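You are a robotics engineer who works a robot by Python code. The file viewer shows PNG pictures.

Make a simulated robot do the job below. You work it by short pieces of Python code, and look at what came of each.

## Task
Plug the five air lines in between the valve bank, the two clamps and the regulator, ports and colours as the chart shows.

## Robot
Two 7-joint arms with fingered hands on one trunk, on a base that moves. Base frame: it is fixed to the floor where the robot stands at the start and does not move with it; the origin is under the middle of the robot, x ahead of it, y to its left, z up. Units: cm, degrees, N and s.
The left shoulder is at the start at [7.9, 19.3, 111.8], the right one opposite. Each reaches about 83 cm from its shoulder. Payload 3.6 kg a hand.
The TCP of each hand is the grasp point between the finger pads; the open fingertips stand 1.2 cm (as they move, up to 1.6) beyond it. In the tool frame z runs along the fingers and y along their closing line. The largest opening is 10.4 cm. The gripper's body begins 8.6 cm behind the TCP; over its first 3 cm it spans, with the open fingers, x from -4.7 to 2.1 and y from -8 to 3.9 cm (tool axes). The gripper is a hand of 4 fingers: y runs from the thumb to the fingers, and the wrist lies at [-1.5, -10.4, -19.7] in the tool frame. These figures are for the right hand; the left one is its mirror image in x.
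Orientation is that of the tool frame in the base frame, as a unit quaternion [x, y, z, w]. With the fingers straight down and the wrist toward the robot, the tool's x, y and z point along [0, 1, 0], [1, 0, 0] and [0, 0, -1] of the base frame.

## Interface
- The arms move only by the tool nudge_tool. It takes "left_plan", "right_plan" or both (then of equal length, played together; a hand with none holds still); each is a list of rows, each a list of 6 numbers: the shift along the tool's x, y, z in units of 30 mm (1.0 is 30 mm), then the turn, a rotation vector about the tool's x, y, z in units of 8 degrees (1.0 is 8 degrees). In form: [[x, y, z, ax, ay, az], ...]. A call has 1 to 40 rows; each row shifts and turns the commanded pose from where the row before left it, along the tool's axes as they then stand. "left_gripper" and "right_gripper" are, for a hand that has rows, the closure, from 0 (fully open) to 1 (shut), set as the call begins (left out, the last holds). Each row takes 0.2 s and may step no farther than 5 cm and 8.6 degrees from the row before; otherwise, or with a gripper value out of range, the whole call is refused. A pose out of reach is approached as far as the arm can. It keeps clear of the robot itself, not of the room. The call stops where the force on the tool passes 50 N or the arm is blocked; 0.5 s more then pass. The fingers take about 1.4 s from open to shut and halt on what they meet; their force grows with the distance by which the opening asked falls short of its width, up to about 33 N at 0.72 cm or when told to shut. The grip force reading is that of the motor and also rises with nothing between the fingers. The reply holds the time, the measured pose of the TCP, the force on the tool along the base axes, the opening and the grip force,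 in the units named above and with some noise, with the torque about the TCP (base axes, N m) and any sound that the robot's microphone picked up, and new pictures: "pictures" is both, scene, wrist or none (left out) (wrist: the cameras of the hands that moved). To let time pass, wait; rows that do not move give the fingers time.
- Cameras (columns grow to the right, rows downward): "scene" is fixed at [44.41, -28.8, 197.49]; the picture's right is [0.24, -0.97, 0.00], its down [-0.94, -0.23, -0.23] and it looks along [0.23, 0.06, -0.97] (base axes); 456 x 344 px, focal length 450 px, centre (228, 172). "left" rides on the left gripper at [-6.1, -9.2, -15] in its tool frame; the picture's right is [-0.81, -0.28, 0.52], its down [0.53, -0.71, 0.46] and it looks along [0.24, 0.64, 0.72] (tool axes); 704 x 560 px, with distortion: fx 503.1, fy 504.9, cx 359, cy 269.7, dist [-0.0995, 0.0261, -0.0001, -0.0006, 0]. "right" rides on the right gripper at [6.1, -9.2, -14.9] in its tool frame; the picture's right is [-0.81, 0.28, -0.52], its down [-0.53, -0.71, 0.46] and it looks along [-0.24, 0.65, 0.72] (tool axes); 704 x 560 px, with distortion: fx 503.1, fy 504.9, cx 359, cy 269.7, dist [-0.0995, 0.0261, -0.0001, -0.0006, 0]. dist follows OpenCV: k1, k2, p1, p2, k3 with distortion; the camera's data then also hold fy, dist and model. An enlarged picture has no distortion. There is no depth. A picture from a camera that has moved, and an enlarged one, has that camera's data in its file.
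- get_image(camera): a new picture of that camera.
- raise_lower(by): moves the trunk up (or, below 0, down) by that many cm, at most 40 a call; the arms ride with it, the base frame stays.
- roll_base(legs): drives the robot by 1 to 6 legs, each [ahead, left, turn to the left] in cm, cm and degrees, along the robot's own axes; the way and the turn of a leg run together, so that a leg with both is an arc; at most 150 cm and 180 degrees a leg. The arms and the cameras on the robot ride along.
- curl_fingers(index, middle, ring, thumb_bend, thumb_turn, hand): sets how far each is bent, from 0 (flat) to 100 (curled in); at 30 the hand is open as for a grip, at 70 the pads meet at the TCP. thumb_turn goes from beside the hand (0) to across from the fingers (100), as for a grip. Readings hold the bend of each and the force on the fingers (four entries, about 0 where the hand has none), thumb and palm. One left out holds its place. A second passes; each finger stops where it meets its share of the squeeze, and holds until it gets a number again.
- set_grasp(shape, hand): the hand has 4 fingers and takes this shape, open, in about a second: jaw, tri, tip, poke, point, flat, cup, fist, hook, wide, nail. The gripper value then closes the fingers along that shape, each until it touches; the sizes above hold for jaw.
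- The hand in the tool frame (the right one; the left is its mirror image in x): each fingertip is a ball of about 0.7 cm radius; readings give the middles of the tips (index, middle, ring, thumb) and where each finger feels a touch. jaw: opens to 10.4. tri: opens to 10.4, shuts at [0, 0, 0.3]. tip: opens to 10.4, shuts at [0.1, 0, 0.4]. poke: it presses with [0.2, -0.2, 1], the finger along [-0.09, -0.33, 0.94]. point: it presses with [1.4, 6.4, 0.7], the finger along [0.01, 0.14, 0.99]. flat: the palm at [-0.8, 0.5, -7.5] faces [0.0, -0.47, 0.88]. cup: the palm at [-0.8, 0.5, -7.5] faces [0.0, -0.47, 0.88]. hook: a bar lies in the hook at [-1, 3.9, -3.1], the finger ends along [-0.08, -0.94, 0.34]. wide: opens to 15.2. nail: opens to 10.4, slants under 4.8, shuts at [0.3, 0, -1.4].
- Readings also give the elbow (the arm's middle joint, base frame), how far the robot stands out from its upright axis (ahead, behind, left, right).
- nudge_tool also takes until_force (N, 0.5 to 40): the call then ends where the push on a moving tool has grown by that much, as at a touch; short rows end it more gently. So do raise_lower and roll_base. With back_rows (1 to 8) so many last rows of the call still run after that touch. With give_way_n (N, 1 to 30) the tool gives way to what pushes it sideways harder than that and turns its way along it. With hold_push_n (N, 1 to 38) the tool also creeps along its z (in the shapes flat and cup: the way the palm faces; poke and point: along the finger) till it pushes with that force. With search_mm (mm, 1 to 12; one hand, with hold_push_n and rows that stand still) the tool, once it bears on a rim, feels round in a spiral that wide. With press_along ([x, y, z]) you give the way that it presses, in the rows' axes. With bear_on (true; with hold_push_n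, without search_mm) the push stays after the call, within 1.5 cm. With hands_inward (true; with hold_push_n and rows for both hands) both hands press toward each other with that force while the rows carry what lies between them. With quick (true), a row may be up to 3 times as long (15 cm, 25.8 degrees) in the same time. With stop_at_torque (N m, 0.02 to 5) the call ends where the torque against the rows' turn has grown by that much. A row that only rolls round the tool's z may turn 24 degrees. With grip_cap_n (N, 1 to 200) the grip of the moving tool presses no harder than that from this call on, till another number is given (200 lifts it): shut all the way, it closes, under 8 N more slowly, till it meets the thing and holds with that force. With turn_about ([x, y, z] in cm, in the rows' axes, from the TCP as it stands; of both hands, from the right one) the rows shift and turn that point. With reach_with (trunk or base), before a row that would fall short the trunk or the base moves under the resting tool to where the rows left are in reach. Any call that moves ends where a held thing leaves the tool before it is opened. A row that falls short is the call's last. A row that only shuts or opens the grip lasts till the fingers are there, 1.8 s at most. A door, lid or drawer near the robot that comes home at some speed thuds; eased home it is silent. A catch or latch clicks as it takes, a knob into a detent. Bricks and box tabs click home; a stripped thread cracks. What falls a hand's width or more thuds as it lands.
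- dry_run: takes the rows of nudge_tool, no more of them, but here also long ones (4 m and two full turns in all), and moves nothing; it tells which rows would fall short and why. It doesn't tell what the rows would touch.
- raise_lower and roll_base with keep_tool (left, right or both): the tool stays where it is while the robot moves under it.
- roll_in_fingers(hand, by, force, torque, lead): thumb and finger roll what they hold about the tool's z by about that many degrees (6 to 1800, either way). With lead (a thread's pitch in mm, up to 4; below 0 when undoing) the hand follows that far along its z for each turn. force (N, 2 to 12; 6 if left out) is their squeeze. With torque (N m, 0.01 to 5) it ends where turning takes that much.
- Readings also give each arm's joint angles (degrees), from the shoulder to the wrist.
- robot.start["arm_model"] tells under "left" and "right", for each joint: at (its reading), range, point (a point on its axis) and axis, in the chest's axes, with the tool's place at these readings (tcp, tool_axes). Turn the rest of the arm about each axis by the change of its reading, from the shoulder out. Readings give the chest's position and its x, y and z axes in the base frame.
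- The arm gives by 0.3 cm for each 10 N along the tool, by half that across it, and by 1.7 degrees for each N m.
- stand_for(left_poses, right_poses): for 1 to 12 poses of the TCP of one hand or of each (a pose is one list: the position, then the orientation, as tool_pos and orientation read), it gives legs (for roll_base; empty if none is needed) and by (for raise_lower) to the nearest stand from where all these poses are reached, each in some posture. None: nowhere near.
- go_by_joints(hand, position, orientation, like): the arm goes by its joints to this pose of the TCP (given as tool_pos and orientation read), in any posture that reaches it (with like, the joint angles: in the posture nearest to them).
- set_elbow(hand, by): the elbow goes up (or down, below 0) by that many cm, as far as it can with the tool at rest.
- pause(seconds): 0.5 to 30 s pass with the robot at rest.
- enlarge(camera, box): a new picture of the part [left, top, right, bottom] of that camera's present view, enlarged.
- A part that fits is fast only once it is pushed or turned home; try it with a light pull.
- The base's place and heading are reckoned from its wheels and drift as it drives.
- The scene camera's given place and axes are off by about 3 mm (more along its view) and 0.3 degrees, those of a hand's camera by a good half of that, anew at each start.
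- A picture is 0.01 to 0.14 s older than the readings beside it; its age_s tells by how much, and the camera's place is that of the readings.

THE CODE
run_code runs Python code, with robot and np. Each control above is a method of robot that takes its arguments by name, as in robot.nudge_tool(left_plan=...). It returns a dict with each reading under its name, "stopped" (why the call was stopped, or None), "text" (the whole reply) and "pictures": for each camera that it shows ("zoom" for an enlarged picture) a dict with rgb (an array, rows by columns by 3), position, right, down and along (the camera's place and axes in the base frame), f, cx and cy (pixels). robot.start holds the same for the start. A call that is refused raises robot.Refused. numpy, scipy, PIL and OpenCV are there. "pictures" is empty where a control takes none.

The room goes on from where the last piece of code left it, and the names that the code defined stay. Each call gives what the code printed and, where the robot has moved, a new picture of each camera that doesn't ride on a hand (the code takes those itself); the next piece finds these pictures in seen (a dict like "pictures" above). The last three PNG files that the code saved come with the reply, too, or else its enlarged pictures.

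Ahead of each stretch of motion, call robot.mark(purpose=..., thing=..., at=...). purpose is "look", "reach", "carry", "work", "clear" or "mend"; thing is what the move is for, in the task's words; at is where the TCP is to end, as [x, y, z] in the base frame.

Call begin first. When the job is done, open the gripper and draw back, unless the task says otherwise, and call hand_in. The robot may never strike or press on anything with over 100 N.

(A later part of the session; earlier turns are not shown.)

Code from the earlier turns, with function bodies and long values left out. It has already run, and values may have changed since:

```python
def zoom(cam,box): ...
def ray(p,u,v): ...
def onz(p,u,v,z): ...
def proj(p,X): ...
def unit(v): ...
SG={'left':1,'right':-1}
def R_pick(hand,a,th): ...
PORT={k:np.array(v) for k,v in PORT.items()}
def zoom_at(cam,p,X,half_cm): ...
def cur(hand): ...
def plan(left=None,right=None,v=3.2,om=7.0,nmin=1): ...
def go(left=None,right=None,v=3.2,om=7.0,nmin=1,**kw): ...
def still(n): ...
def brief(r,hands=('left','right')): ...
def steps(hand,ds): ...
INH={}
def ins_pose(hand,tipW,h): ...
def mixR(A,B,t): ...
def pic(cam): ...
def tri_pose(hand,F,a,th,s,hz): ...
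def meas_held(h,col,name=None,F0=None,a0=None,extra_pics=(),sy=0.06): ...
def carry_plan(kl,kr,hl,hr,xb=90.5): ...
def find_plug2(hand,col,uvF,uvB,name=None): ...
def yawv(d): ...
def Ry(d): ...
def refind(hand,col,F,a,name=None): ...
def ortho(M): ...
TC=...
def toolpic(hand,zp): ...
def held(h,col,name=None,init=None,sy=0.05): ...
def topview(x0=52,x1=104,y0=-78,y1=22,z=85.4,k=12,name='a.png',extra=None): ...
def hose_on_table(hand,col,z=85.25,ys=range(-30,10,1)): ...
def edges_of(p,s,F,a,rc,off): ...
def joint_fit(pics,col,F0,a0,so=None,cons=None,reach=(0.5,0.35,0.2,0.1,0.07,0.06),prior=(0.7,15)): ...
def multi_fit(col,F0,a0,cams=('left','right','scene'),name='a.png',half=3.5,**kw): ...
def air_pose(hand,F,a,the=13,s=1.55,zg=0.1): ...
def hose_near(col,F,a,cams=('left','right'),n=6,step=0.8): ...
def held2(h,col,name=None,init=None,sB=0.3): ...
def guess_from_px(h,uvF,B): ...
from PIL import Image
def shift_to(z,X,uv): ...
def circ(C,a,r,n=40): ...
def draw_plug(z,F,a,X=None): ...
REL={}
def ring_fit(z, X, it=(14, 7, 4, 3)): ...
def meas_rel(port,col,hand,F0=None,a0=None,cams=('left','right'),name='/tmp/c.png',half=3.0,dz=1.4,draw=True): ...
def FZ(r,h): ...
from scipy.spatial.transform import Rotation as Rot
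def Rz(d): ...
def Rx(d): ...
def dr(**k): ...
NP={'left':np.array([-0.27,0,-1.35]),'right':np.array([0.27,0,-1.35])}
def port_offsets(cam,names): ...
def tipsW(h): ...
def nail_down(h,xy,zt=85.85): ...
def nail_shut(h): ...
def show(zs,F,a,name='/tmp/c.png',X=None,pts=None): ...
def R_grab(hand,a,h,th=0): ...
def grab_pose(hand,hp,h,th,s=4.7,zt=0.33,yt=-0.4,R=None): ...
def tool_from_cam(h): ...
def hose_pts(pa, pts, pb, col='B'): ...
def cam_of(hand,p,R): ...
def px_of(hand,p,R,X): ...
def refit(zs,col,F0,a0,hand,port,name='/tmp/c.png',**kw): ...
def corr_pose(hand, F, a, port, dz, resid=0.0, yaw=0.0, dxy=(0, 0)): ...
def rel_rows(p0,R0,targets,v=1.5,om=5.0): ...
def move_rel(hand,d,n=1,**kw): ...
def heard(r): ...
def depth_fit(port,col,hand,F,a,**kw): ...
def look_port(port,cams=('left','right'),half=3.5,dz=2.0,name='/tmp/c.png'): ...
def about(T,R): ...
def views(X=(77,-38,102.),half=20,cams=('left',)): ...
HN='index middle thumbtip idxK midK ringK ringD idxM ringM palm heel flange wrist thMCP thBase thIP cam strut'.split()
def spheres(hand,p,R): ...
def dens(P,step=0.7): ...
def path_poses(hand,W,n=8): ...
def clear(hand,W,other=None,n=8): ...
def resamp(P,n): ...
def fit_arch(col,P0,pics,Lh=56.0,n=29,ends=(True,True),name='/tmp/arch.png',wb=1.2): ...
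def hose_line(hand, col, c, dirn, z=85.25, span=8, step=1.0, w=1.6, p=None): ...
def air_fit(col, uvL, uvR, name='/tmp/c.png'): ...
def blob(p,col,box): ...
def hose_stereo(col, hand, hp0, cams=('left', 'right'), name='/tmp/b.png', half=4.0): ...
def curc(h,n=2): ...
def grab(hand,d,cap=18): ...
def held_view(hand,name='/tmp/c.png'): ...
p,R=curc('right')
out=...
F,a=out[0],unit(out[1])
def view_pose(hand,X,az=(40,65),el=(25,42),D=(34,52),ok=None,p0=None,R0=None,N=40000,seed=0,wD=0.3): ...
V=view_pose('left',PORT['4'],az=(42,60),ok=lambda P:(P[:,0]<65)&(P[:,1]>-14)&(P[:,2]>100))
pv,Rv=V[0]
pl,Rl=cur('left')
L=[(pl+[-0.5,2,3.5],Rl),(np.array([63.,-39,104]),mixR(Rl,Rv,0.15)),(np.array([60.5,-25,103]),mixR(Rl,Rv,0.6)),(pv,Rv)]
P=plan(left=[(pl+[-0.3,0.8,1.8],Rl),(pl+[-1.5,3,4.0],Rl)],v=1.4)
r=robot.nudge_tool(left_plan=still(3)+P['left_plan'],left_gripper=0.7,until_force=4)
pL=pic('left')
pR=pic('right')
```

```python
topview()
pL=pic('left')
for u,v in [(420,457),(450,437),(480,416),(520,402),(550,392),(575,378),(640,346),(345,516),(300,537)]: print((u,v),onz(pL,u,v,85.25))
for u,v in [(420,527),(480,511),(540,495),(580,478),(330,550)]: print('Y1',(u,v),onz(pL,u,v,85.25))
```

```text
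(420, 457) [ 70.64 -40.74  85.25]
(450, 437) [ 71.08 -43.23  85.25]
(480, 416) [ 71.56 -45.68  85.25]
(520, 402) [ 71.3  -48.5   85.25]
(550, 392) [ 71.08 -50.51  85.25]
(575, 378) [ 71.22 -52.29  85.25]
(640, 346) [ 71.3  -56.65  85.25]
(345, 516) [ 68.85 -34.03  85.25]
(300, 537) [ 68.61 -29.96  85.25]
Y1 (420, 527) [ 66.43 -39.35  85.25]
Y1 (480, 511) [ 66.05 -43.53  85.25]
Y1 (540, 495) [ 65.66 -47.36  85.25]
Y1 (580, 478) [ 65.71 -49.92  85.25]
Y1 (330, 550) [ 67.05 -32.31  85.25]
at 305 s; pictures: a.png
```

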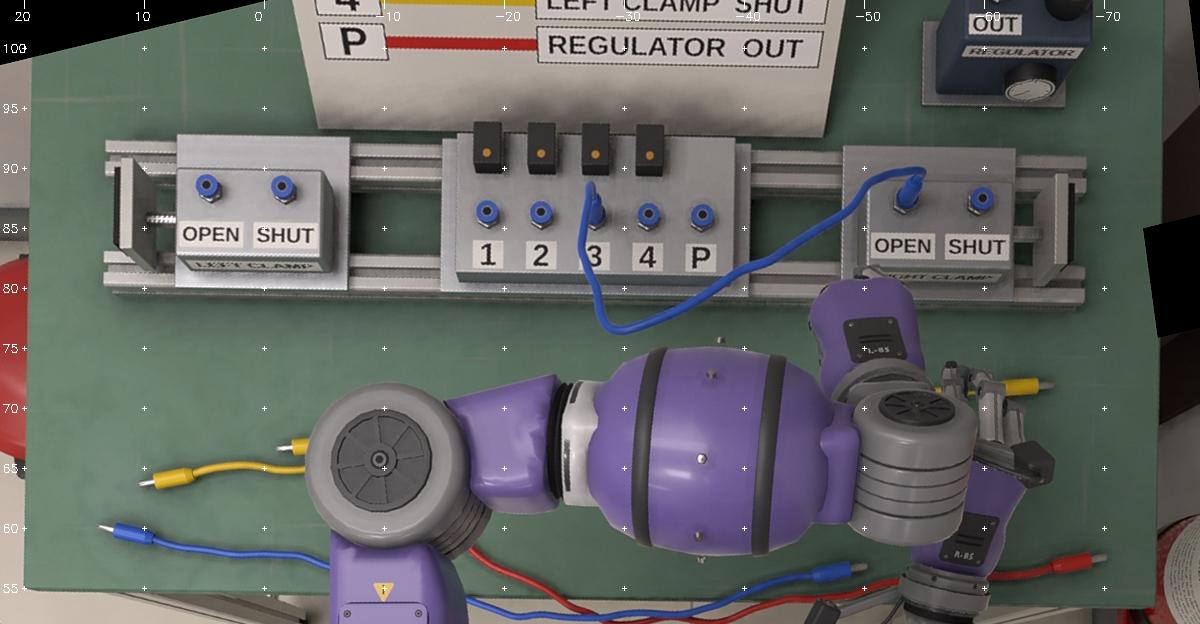

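```python
pl,Rl=cur('left'); pr,Rr=cur('right')
L=[(np.array([62.,-39,104]),mixR(Rl,Rv,0.15)),(np.array([59.,-25,103]),mixR(Rl,Rv,0.6)),(pv,Rv)]
Pn=np.array([71.5,-59.7,85.7]); Rp=R_pick('right',np.array([0.04,-1.,0]),6); print(Rp)
hov=Pn-Rp@NP['right']+np.array([-0.4,0,4.5])
Rr_=[(pr+[-1,-3,0],mixR(Rr,Rp,0.3)),(np.array([70,-59.5,96.]),mixR(Rr,Rp,0.8)),(hov,Rp)]
clear('left',L); clear('right',Rr_,other=L[0]); ok=dr(left=L,right=Rr_) and dr(right=Rr_+[(Pn-Rp@NP['right'],Rp)])
if ok:
    robot.mark(purpose='mend',thing='yellow air line, pick its right end up again',at=list(map(float,Pn-Rp@NP['right'])))
    r=robot.set_grasp(shape='nail',hand='right')
    r=go(left=L,right=Rr_,right_gripper=0.8)
    pL=pic('left'); pR=pic('right'); Image.fromarray(pL['rgb']).save('/tmp/d_L.png'); Image.fromarray(pR['rgb']).save('/tmp/d_R.png')
    topview()
```

```text
[[-0.04  1.    0.  ]
 [ 0.99  0.04 -0.1 ]
 [-0.1   0.   -0.99]]
CLEAR left {'B1': (3.0, 'ringM', 0.12, [74.0, -40.0, 112.0]), 'right': (5.2, 'thIP', 0.12, [63.0, -53.0, 105.0])}
CLEAR right {'B1': (10.3, 'idxK', 3.0, [84.0, -52.0, 94.0]), 'left': (9.0, 'cam', 1.62, [56.0, -39.0, 110.0])}
DRY: every row is in reach
DRY: every row is in reach
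stopped: None t 311.7 []
  left [64.39, -13.21, 102.1] [0.715, 0.639, -0.259, 0.115] F [0.2, 0.6, 0.2]  T [-0.01, -0.03, -0.03] open 3.16 grip 0.0 q [95.2, 83.9, -71.8, 117.3, 101.2, -52.4, 32.8] elb [33.19, 12.72, 120.03]
  right [71.1, -60.08, 88.87] [0.69, 0.722, -0.036, 0.039] F [0.8, 0.6, 0.1]  T [-0.02, -0.01, -0.01] open 1.99 grip 0.0 q [45.1, 37.6, -22.7, 117.3, 22.9, -86.7, 27.7] elb [37.98, -74.67, 97.88]
   left err [-0.13  0.03  0.05] 0.48 rows 15
   right err [-0.02  0.03 -0.02] 0.34 rows 15
at 312 s; pictures: scene, d_L.png, d_R.png, a.png
```

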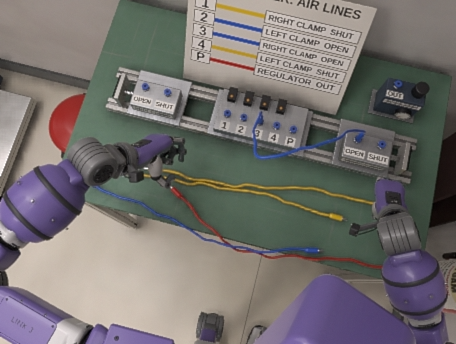

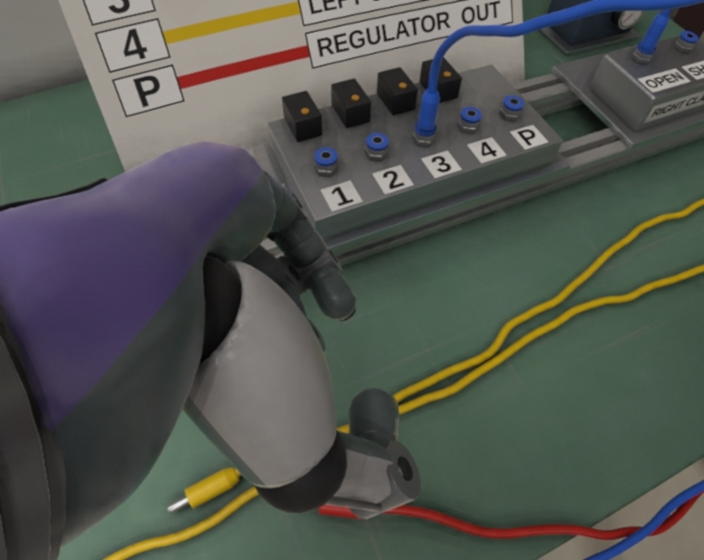

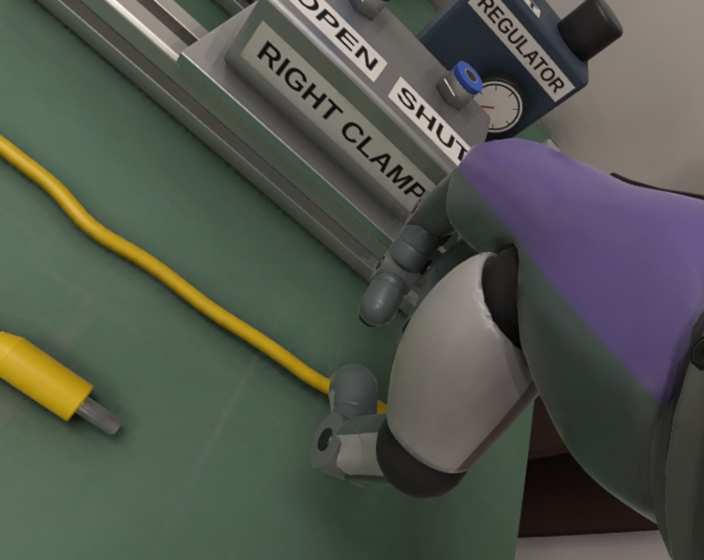

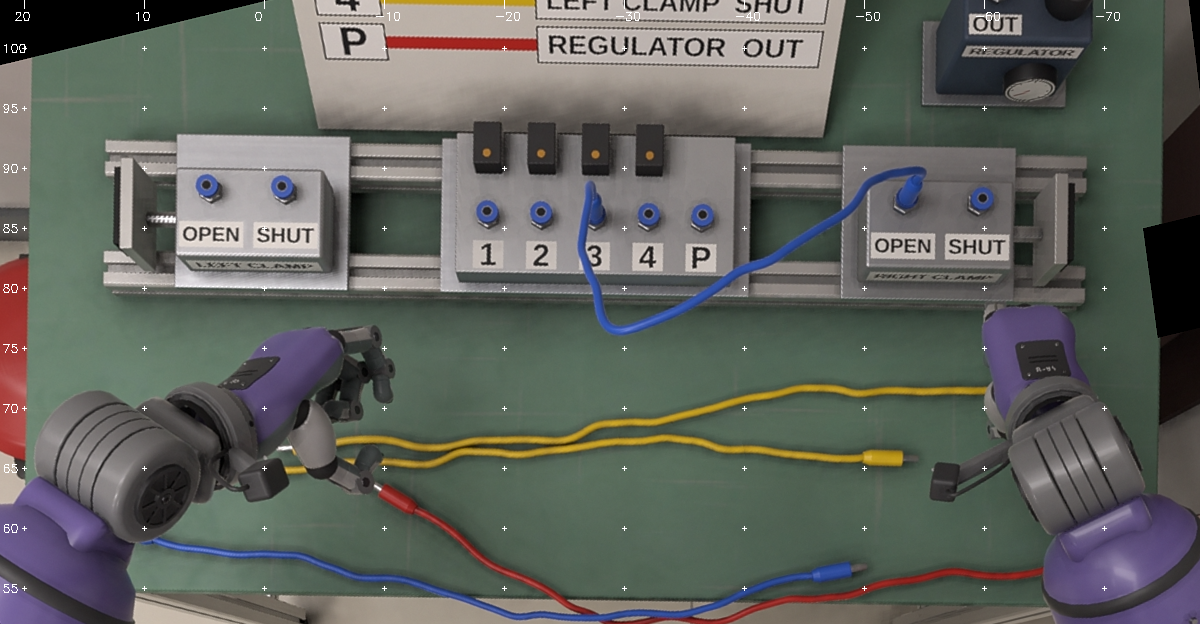

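```python
print(hose_line('right','Y',(71.5,-56,0),[0,1],span=6,z=85.35,p=pR))
print('Y1 F',onz(pR,78,403,85.53),'tip',onz(pR,115,428,85.53))
z=zoom_at('right',pR,np.array([71.6,-60.8,85.5]),2.5); Image.fromarray(z['rgb']).save('/tmp/c.png')
for y in (-60,-61,-61.3,-62): print(y,proj(z,np.array([71.6,y,85.5])))
print(tipsW('right')[0],tipsW('right')[3])
```

```text
[[ -5.    71.76 -61.     0.74]
 [ -4.    71.68 -60.     0.74]
 [ -3.    71.69 -59.     0.76]
 [ -2.    71.67 -58.     0.76]
 [ -1.    71.64 -57.     0.74]
 [  0.    71.56 -56.     0.74]
 [  1.    71.52 -55.     0.74]
 [  2.    71.54 -54.     0.74]
 [  3.    71.59 -53.     0.72]
 [  4.    71.59 -52.     0.72]
 [  5.    71.47 -51.     0.72]
 [  6.    71.4  -50.     0.7 ]]
Y1 F [ 65.82 -53.15  85.53] tip [ 65.77 -54.55  85.53]
-60 [254.52 232.51]
-61 [362.34 309.59]
-61.3 [394.11 332.31]
-62 [467.24 384.59]
[ 72.81 -59.57  90.22] [ 69.22 -59.72  90.35]
at 312 s; pictures: c.png
```

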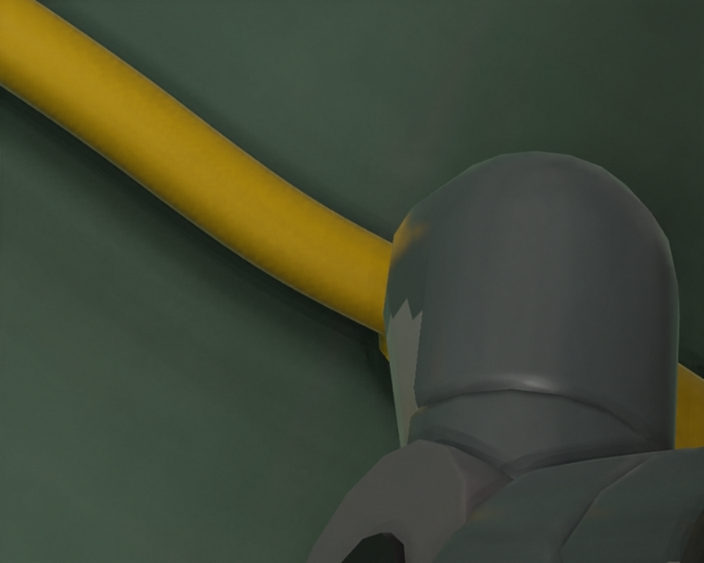

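```python
r=nail_down('right',(71.8,-59.8),zt=85.7)
T=tipsW('right')
if min(T[0][2],T[3][2])<85.95:
    r=nail_shut('right')
    robot.mark(purpose='carry',thing='yellow air line, right plug to valve port 4',at=[83.5,-31.9,101])
    r=robot.nudge_tool(right_plan=steps('right',[np.array([0,0,0.8])]*2+[np.array([-0.2,0.2,1.2])]*2),grip_cap_n=12); brief(r,('right',)); print(r['right_fingertips'],r['right_finger forces'])
z=zoom('right',[200,250,600,560]); 
```

```text
stopped: stopped in row 8 (right hand): the force on the tool changed by as much as was asked; the commanded pose now lies on the row's line, as far along as the tool got t 314.9 []
  right [72.02, -60.12, 84.34] [0.69, 0.722, -0.036, 0.039] F [0.5, 0.6, 1.3]  T [0.01, -0.02, 0.0] open 1.98 grip 0.1 q [42.3, 36.5, -25.1, 110.9, 19.6, -78.1, 27.5] elb [36.82, -74.03, 97.38]
  right index [ 73.73 -59.61  85.69] thumb [ 70.21 -59.89  85.77] touch [array([ 73.27, -59.44,  84.94])]
stopped: None t 316.8 []
  right [72.04, -60.13, 84.39] [0.69, 0.721, -0.036, 0.04] F [0.0, 0.4, 2.9] [0.82, 0.0, 3.17] T [0.03, -0.03, 0.0] open 0.11 grip 5.5 q [42.3, 36.5, -25.0, 110.9, 19.6, -78.1, 27.6] elb [36.82, -74.03, 97.38]
  right index [ 72.63 -59.55  85.66] thumb [ 70.97 -59.7   85.78] touch [array([ 72.96, -59.33,  84.86])]
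[[0.41, 0.62, -1.32], [-0.85, -0.42, -5.14], [-2.51, -0.7, -6.02], [0.32, -1.05, -1.44]]
stopped: None t 318.1 []
  right [71.43, -59.81, 88.42] [0.69, 0.721, -0.036, 0.039] F [-0.6, 0.5, -0.7]  T [-0.01, -0.01, -0.04] open 0.0 grip 5.4 q [45.2, 37.2, -23.8, 115.7, 22.1, -85.2, 27.9] elb [37.96, -73.99, 97.74]
[[0.41, 0.62, -1.32], [-0.81, -0.33, -5.84], [-2.45, -0.46, -6.55], [0.31, -1.12, -1.4]] [0.1, 0.0, 0.0, 0.0, 0.0, 0.0]
at 318 s; pictures: scene, 896_zoom.png
```

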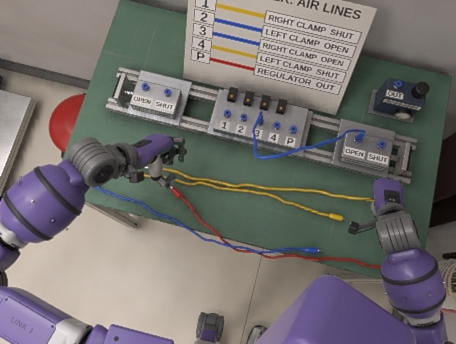

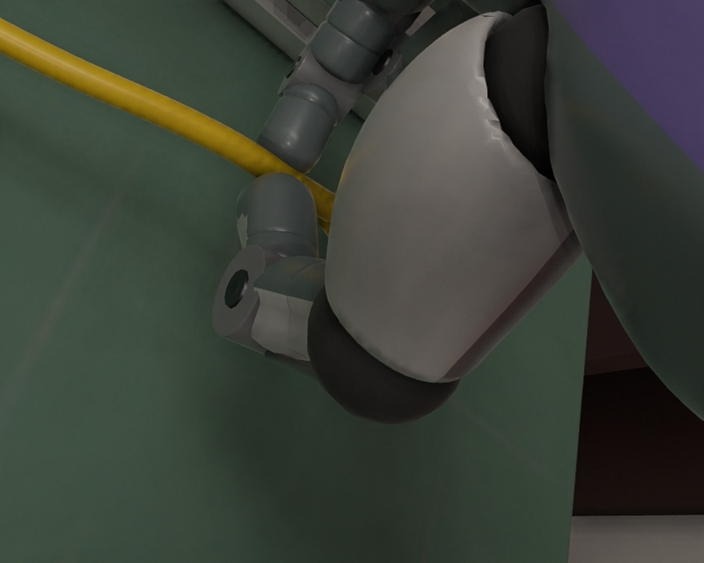

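```python
INH['right']=(np.array([-4.4,-0.25,-0.7]),unit(np.array([-1,0,0.08])))
pi_,Ri=ins_pose('right',PORT['4']+[0,0,2.8],38); print(pi_,Ri)
pr,Rr=cur('right')
Rr_=[(np.array([70.5,-56,95.]),mixR(Rr,Ri,0.3)),(np.array([72.5,-46,99.5]),mixR(Rr,Ri,0.7)),(np.array([78,-37.5,101.3]),mixR(Rr,Ri,0.95)),(pi_,Ri)]
clear('right',Rr_); dr(right=Rr_)
for p_,R_ in path_poses('right',Rr_,3):
    C,rr=spheres('right',p_,R_); i=(C[:,2]-rr).argmin(); print(p_,'tip',p_+R_@np.array([-5.8,-0.25,-0.6]),'low',HN[i],C[i]-[0,0,rr[i]])
```

```text
[ 84.51 -31.39 101.2 ] [[ 0.06  0.62  0.79]
 [ 0.05 -0.79  0.61]
 [ 1.   -0.   -0.08]]
CLEAR right {'B1': (1.4, 'thIP', 4.0, [81.0, -27.0, 102.0]), 'left': (15.3, 'wrist', 4.0, [66.0, -14.0, 102.0])}
DRY: every row is in reach
[ 71.12 -58.54  90.61] tip [ 70.64 -64.35  90.94] low middle [ 72.6  -59.48  89.58]
[ 70.81 -57.27  92.81] tip [ 69.92 -63.01  92.22] low thumbtip [ 69.05 -56.95  91.7 ]
[ 70.5 -56.   95. ] tip [ 69.27 -61.5   93.5 ] low thumbtip [ 68.78 -55.52  93.83]
[ 71.17 -52.67  96.5 ] tip [ 69.61 -57.61  93.82] low middle [ 72.44 -53.83  95.25]
[ 71.83 -49.33  98.  ] tip [ 70.13 -53.48  94.26] low middle [ 73.03 -50.54  96.63]
[ 72.5 -46.   99.5] tip [ 70.82 -49.14  94.88] low middle [ 73.62 -47.21  97.99]
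[ 74.33 -43.17 100.1 ] tip [ 72.76 -45.6   95.03] low ringD [ 72.31 -47.42  98.4 ]
[ 76.17 -40.33 100.7 ] tip [ 74.77 -42.02  95.29] low ringD [ 73.95 -44.33  98.37]
[ 78.  -37.5 101.3] tip [ 76.84 -38.42  95.65] low wrist [ 56.21 -42.23  97.25]
[ 80.17 -35.46 101.27] tip [ 79.07 -36.23  95.59] low wrist [ 58.31 -39.95  96.86]
[ 82.34 -33.43 101.23] tip [ 81.29 -34.04  95.52] low wrist [ 60.42 -37.66  96.46]
[ 84.51 -31.39 101.2 ] tip [ 83.52 -31.85  95.46] low wrist [ 62.54 -35.36  96.07]
at 318 s; pictures: scene
```

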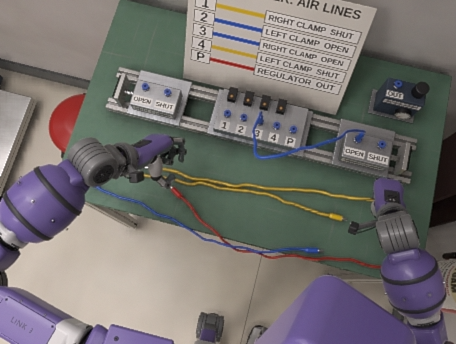

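```python
pi_,Ri=ins_pose('right',PORT['4']+[-0.3,-0.4,2.8],44)
Rr_=[(np.array([70.5,-56,95.]),mixR(Rr,Ri,0.3)),(np.array([72.5,-46,99.5]),mixR(Rr,Ri,0.7)),(np.array([78.5,-37.5,101.3]),mixR(Rr,Ri,0.95)),(pi_,Ri)]
if dr(right=Rr_):
    r=go(right=Rr_,v=2.4,om=6,grip_cap_n=20,right_gripper=1.0); print(r['right_fingertips'],r['right_finger forces'])
    pL=pic('left'); pR=pic('right'); Image.fromarray(pL['rgb']).save('/tmp/d_L.png'); Image.fromarray(pR['rgb']).save('/tmp/d_R.png')
    zs=look_port('4',half=6,dz=4)
```

```text
DRY: every row is in reach
stopped: None t 323.1 []
  right [84.42, -31.66, 101.16] [0.682, 0.277, 0.628, -0.254] F [-0.3, 0.8, 0.4]  T [0.01, -0.02, -0.03] open 0.0 grip 9.0 q [42.4, -7.1, -27.5, 94.1, -38.4, -34.6, 124.0] elb [38.46, -50.92, 92.53]
   right err [ 0.26  0.03 -0.04] 0.24 rows 23
[[0.41, 0.62, -1.32], [-0.8, -0.32, -5.91], [-2.46, -0.52, -6.54], [0.28, -0.99, -1.52]] [0.0, 0.0, 0.1, 0.0, 0.0, 0.0]
at 324 s; pictures: scene, d_L.png, d_R.png, c.png
```

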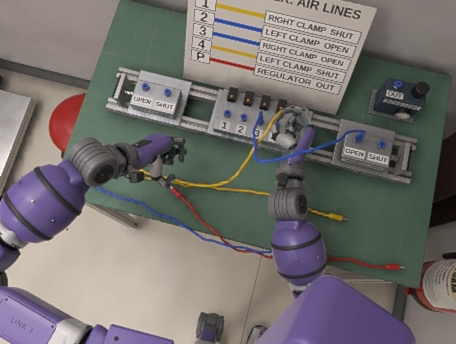

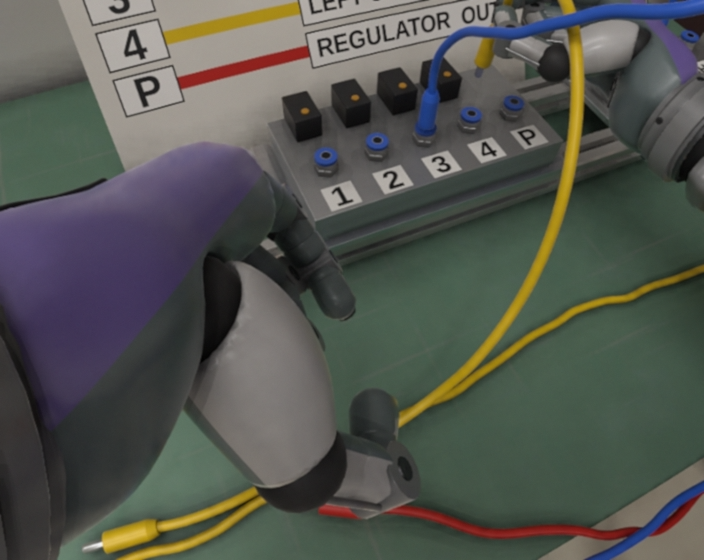

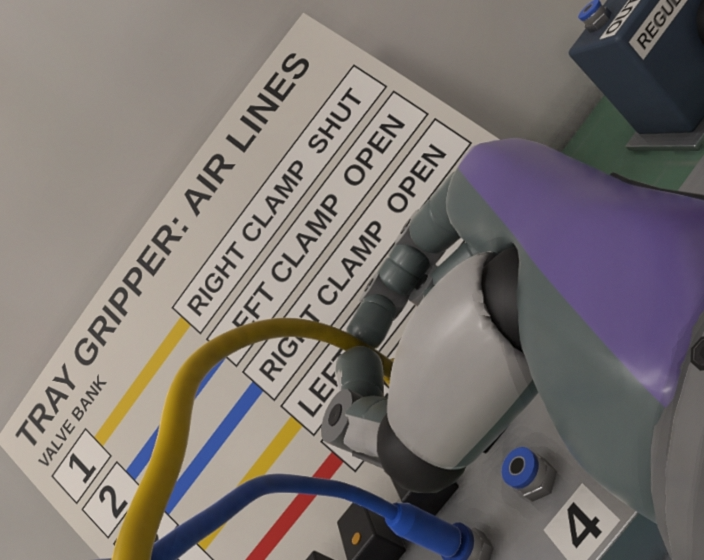

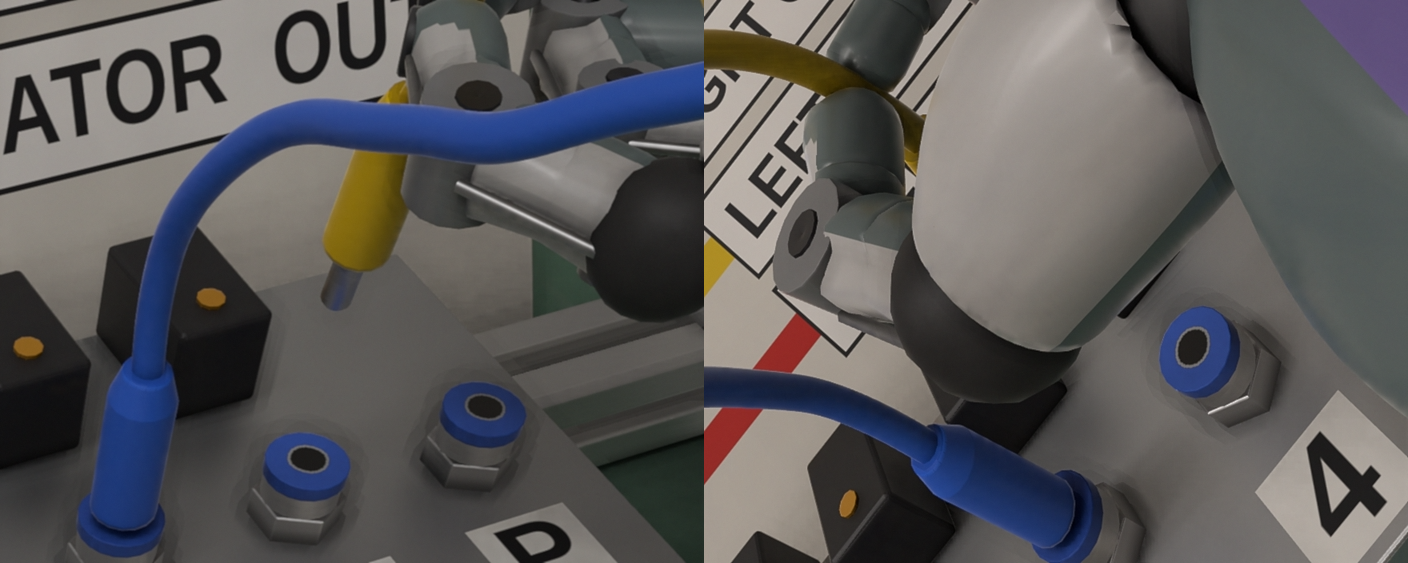

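```python
print(r['clock'])
zs=look_port('4',cams=('left','scene'),half=5,dz=3.5)
Image.fromarray(zs[1]['rgb']).resize((912,688),Image.BICUBIC).save('/tmp/d_S.png')
p,R=curc('right'); print(p,R)
```

```text
323.1
[ 84.41 -31.78 101.19] [[ 0.06  0.7   0.72]
 [ 0.06 -0.72  0.69]
 [ 1.   -0.   -0.08]]
at 324 s; pictures: c.png, d_S.png
```

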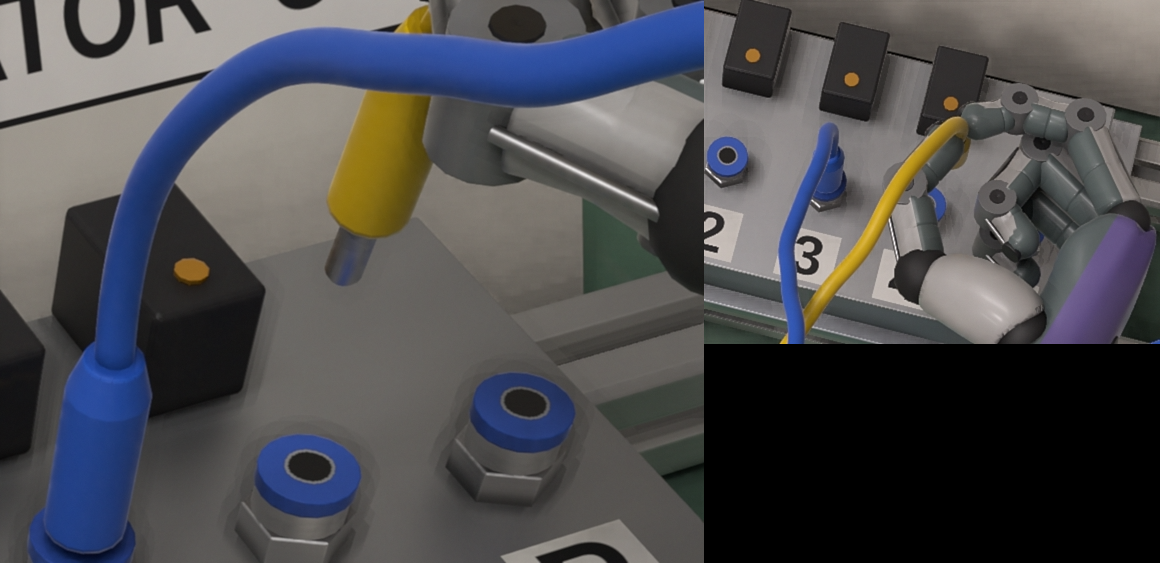

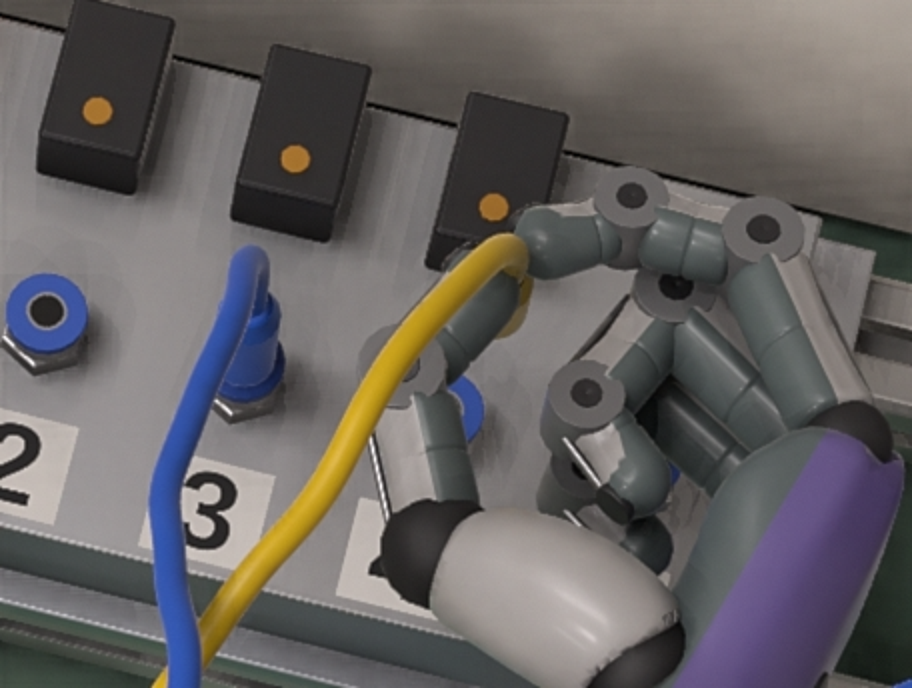

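```python
def reg(z,names):
    es=[]
    for n in names:
        h=ring_fit(z,PORT[n]); _,e=shift_to(z,PORT[n],h[0]); es.append(e); print('  reg',n,e,'grow %.1f n %d rms %.2f'%h[1:])
    z=dict(z); z['position']=np.array(z['position'],float)+np.mean(es,0); return z
zl=reg(zs[0],['4']); zsn=reg(zs[1],['2'])
pin=p+R@np.array([0.35,-0.2,-1.0])
print('pinch',pin,proj(zl,pin),proj(zsn,pin)*2)
o,d=ray(zl,369,213)
for t in np.arange(38,44,0.5):
    q=o+t*d; print(t,q,'len to pinch %.2f'%np.linalg.norm(q-pin),proj(zsn,q)*2)
```

```text
reg 4 [ 0.04  0.19 -0.12] grow -0.2 n 90 rms 0.45
  reg 2 [ 0.18 -0.17  0.06] grow -0.4 n 54 rms 0.28
pinch [ 83.57 -32.32 101.62] [484.98 -84.71] [518.65 252.02]
38.0 [ 82.3  -30.56  98.46] len to pinch 3.83 [397.05 351.24]
38.5 [ 82.61 -30.84  98.18] len to pinch 3.86 [413.14 344.59]
39.0 [ 82.92 -31.12  97.91] len to pinch 3.95 [429.13 337.99]
39.5 [ 83.24 -31.4   97.64] len to pinch 4.10 [445.03 331.42]
40.0 [ 83.55 -31.68  97.36] len to pinch 4.30 [460.83 324.89]
40.5 [ 83.86 -31.96  97.09] len to pinch 4.55 [476.53 318.4 ]
41.0 [ 84.17 -32.24  96.82] len to pinch 4.84 [492.14 311.95]
41.5 [ 84.48 -32.52  96.54] len to pinch 5.16 [507.66 305.54]
42.0 [ 84.8  -32.8   96.27] len to pinch 5.51 [523.08 299.16]
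42.5 [ 85.11 -33.07  96.  ] len to pinch 5.88 [538.41 292.83]
43.0 [ 85.42 -33.35  95.72] len to pinch 6.26 [553.65 286.53]
43.5 [ 85.73 -33.63  95.45] len to pinch 6.67 [568.8  280.27]
at 324 s; pictures: none, as the robot has not moved
```

```python
F0=np.array([84.3,-32.35,96.7]); a0=unit(np.array([0.2,0.03,-1]))
F,a=refit([zl,zsn],'Y',F0,a0,'right','4',reach=(0.2,0.12,0.1,0.07,0.06))
print(F,F-3.24*a,F-4.9*a)
```

```text
tip-hole [ 1.14 -0.66  2.77] axis [ 0.2  -0.07 -0.98] tilt 12.3 cost 11.5 inhand [-4.4   0.44 -0.08] [-0.97  0.19  0.18]
[ 84.39 -32.41  96.81] [ 83.74 -32.2   99.97] [ 83.4  -32.09 101.59]
at 324 s; pictures: c.png
```

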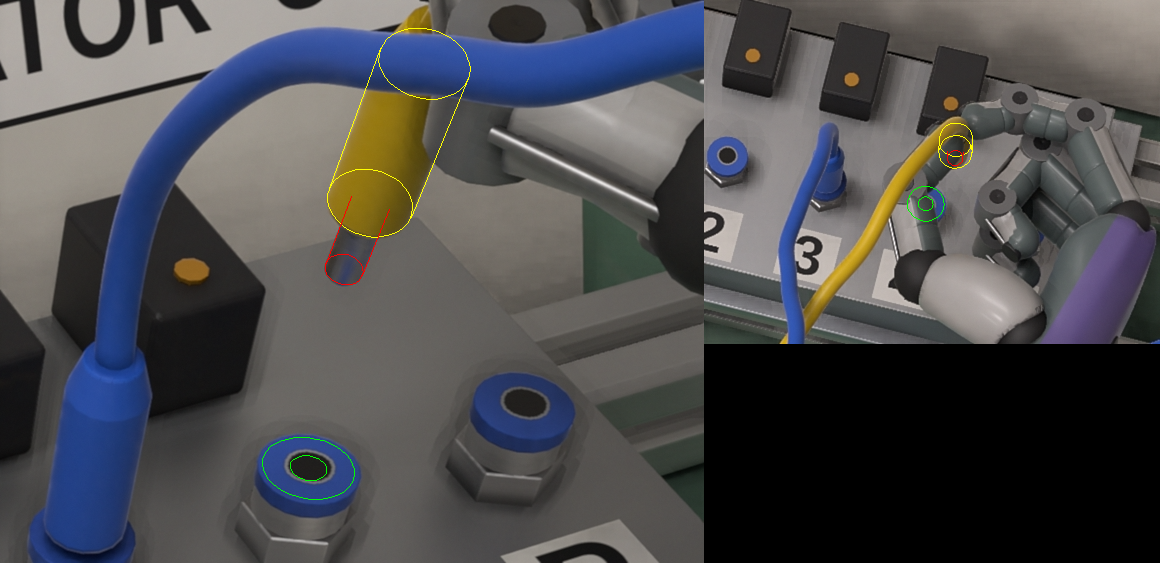

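```python
(p0,R0),(p1,R1),(F1,a1)=corr_pose('right',F,a,'4',0.7,resid=0.5,yaw=-15)
print(p1,R1[:,2]); clear('right',[(p1,R1)])
rows=rel_rows(p0,R0,[(p1,R1)],v=0.9,om=3.5)
d=robot.dry_run(right_plan=rows); print(d['text'][:160])
if 'every row' in d['text']:
    r=robot.nudge_tool(right_plan=rows,until_force=4); brief(r); print(r['right_fingertips'])
    zs=look_port('4',cams=('left','scene','right'),half=4,dz=2.2)
    Image.fromarray(zs[1]['rgb']).resize((912,688),Image.BICUBIC).save('/tmp/d_S.png')
```

```text
[ 84.45 -31.72  99.09] [ 0.85  0.5  -0.18]
CLEAR right {'B1': (-0.4, 'cam', 1.0, [70.0, -31.0, 111.0]), 'left': (12.4, 'wrist', 1.0, [66.0, -14.0, 102.0])}
every row is in reach
right fingertips at the last pose, as now bent (base frame): [[83.5, -32.8, 99.6], [78.9, -34.2, 99.4], [77.8, -34.3, 97.9], [82.6, -31.5,
stopped: None t 325.6 []
  left [64.39, -13.23, 102.11] [0.715, 0.639, -0.259, 0.115] F [0.0, 0.1, 0.1]  T [0.03, 0.01, 0.02] open 3.16 grip 0.1 q [95.0, 83.8, -72.0, 117.3, 101.0, -52.2, 32.9] elb [33.4, 13.0, 119.87]
  right [84.26, -31.65, 98.99] [0.755, 0.13, 0.602, -0.225] F [-0.3, 0.0, -0.1]  T [-0.03, 0.01, -0.02] open 0.0 grip 9.1 q [45.2, -12.7, -32.6, 90.1, -50.1, -56.4, 139.6] elb [39.74, -48.01, 93.99]
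[[0.41, 0.62, -1.32], [-0.8, -0.32, -5.91], [-2.46, -0.52, -6.54], [0.28, -0.99, -1.52]]
at 326 s; pictures: scene, c.png, d_S.png
```

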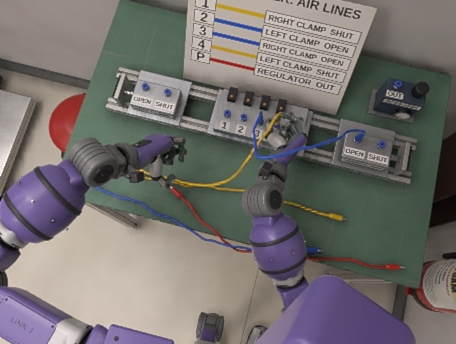

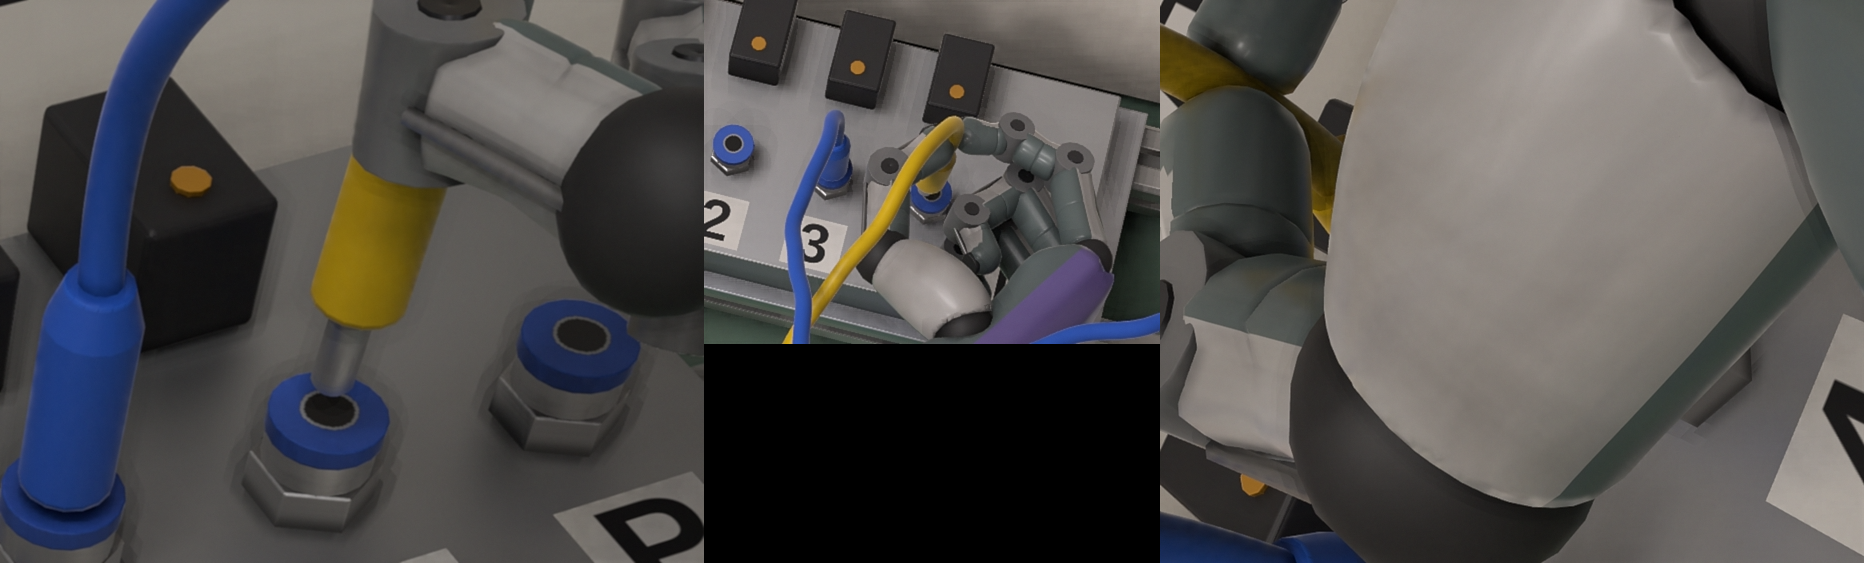

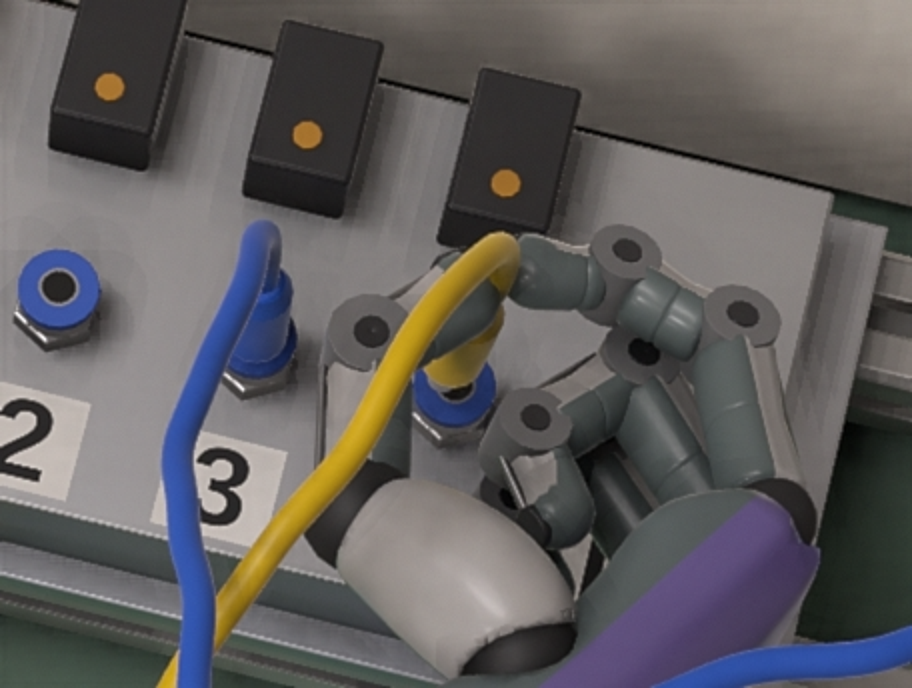

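```python
def up2(z,k=2):
    z=dict(z); z['rgb']=np.array(Image.fromarray(z['rgb']).resize((z['rgb'].shape[1]*k,z['rgb'].shape[0]*k),Image.BICUBIC))
    z['f']=z['f']*k; z['cx']=z['cx']*k+(k-1)/2; z['cy']=z['cy']*k+(k-1)/2; return z
def crop(z,X,w=704,h=563):
    u,v=proj(z,X); H,W=z['rgb'].shape[:2]; x0=int(np.clip(u-w/2,0,max(0,W-w))); y0=int(np.clip(v-h/2,0,max(0,H-h)))
    z=dict(z); z['rgb']=z['rgb'][y0:y0+h,x0:x0+w].copy(); z['cx']-=x0; z['cy']-=y0; return z
def meas2(port,col,hand,F0,a0,cams,regs=None,half=3.0,dz=1.6,reach=(0.25,0.15,0.1,0.07,0.06),name='/tmp/c.png'):
    X=PORT[port]; zs=[]
    for c in cams:
        z=zoom_at(c,pic(c),X+[0,0,dz],half)
        if c=='scene': z=up2(z,3)
        z=reg(z,(regs or {}).get(c,[port]))
        if c=='scene': z=crop(z,X+[0,0,dz])
        zs.append(z)
    REL['zs']=zs
    return refit(zs,col,F0,a0,hand,port,name=name,reach=reach)
print(zs[1]['f'],zs[1]['rgb'].shape)
F,a=meas2('4','Y','right',F1,a1,('left','scene'))
```

```text
2701.8 (344, 456, 3)
  reg 4 [ 0.04  0.18 -0.12] grow -0.2 n 79 rms 0.38
  reg 4 [ 0.15 -0.21  0.06] grow -0.5 n 55 rms 1.07
tip-hole [-0.31  0.31  0.76] axis [-0.03  0.05 -1.  ] tilt 3.5 cost 14.8 inhand [-4.18  0.21 -0.16] [-0.98  0.12  0.18]
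at 326 s; pictures: c.png
```

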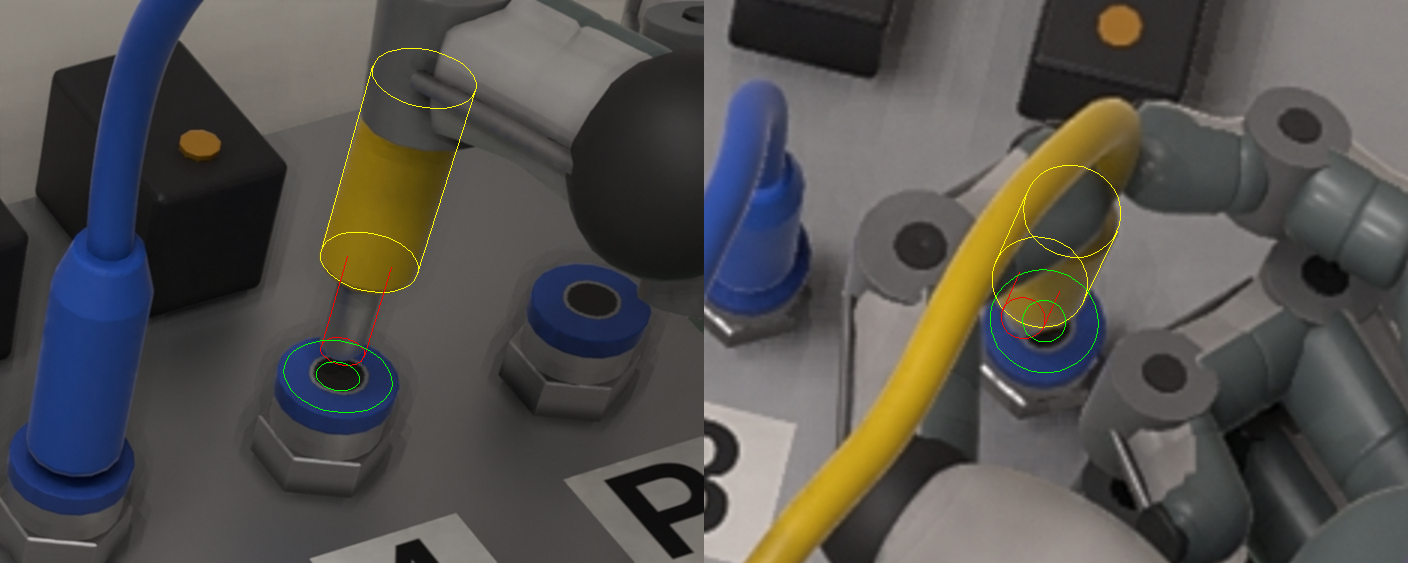

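```python
d=np.array([0.30,-0.30,-0.5]); r=move_rel('right',d,2); brief(r,('right',))
F,a=meas2('4','Y','right',F+d,a,('left','scene'),regs={'scene':['2']})
```

```text
stopped: None t 326.4 []
  right [84.57, -31.88, 98.57] [0.755, 0.13, 0.602, -0.225] F [-0.4, 0.3, -1.1]  T [0.0, -0.03, -0.02] open 0.0 grip 8.8 q [46.7, -10.3, -34.6, 89.3, -48.7, -57.6, 142.2] elb [40.32, -49.15, 94.06]
  reg 4 [ 0.09  0.21 -0.1 ] grow -0.0 n 80 rms 0.45
  reg 2 [ 0.19 -0.17  0.06] grow -1.2 n 73 rms 0.89
tip-hole [0.06 0.06 0.4 ] axis [ 0.06  0.03 -1.  ] tilt 3.5 cost 15.1 inhand [-4.24  0.1  -0.1 ] [-0.96  0.19  0.23]
at 326 s; pictures: scene, c.png
```

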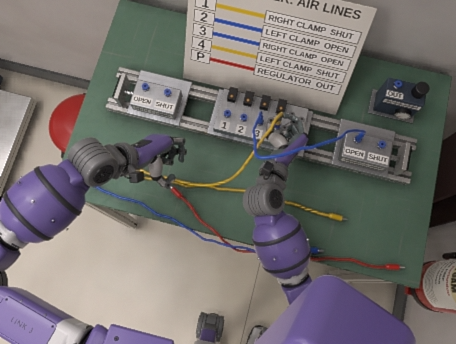

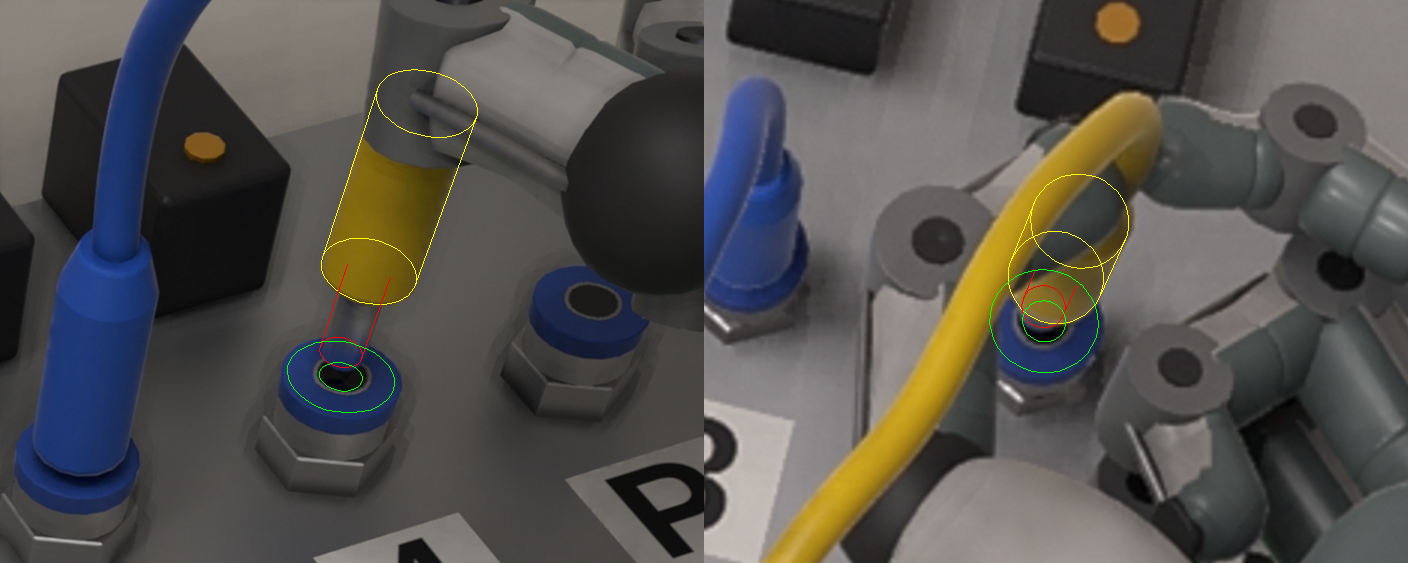

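```python
def enter(hand,dxy,dz,uf=4.0):
    p,R=curc(hand,1); n=int(np.ceil((dz+0.95)/0.25))
    ds=[[dxy[0],dxy[1],-min(0.25,dz*0.6)]]+[[0,0,-0.25]]*(n-1)
    r=robot.nudge_tool(**{hand+'_plan':[list(R.T@np.array(d)/3)+[0,0,0] for d in ds]},until_force=uf); brief(r,(hand,)); print(r[hand+'_fingertips'],r[hand+'_finger forces'])
    p2,_=curc(hand,1); print('moved',p2-p); return r,p2-p
robot.mark(purpose='work',thing='yellow air line plug, into valve port 4',at=[84.55,-31.9,96.6])
r,d=enter('right',(-0.03,-0.04),0.35)
F,a=meas2('4','Y','right',F+d*[1,1,0.7],a,('left','scene'),regs={'scene':['2']})
Image.fromarray(np.hstack([z['rgb'][:563] for z in REL['zs']])).save('/tmp/raw.png')
```

```text
stopped: stopped in row 6 (right hand): the force on the tool changed by as much as was asked; the commanded pose now lies on the row's line, as far along as the tool got t 328.1 []
  right [84.56, -32.04, 97.71] [0.755, 0.131, 0.601, -0.226] F [-0.6, 0.0, -2.5]  T [0.05, -0.04, 0.01] open 0.01 grip 16.1 q [50.1, -5.1, -41.1, 88.2, -45.6, -61.5, 148.8] elb [41.98, -51.75, 94.17]
[[0.41, 0.62, -1.32], [-0.8, -0.32, -5.91], [-2.46, -0.52, -6.54], [0.28, -0.99, -1.52]] [0.0, 0.0, 0.0, 0.1, 0.1, 0.0]
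moved [-0.04 -0.03 -0.86]
  reg 4 [ 0.09  0.23 -0.11] grow -0.1 n 70 rms 0.43
  reg 2 [ 0.18 -0.18  0.06] grow -1.2 n 72 rms 0.93
tip-hole [-0.58  0.52 -0.2 ] axis [-0.08  0.11 -0.99] tilt 7.9 cost 20.1 inhand [-4.13 -0.44 -0.3 ] [-0.99  0.05  0.16]
at 328 s; pictures: scene, c.png, raw.png
```

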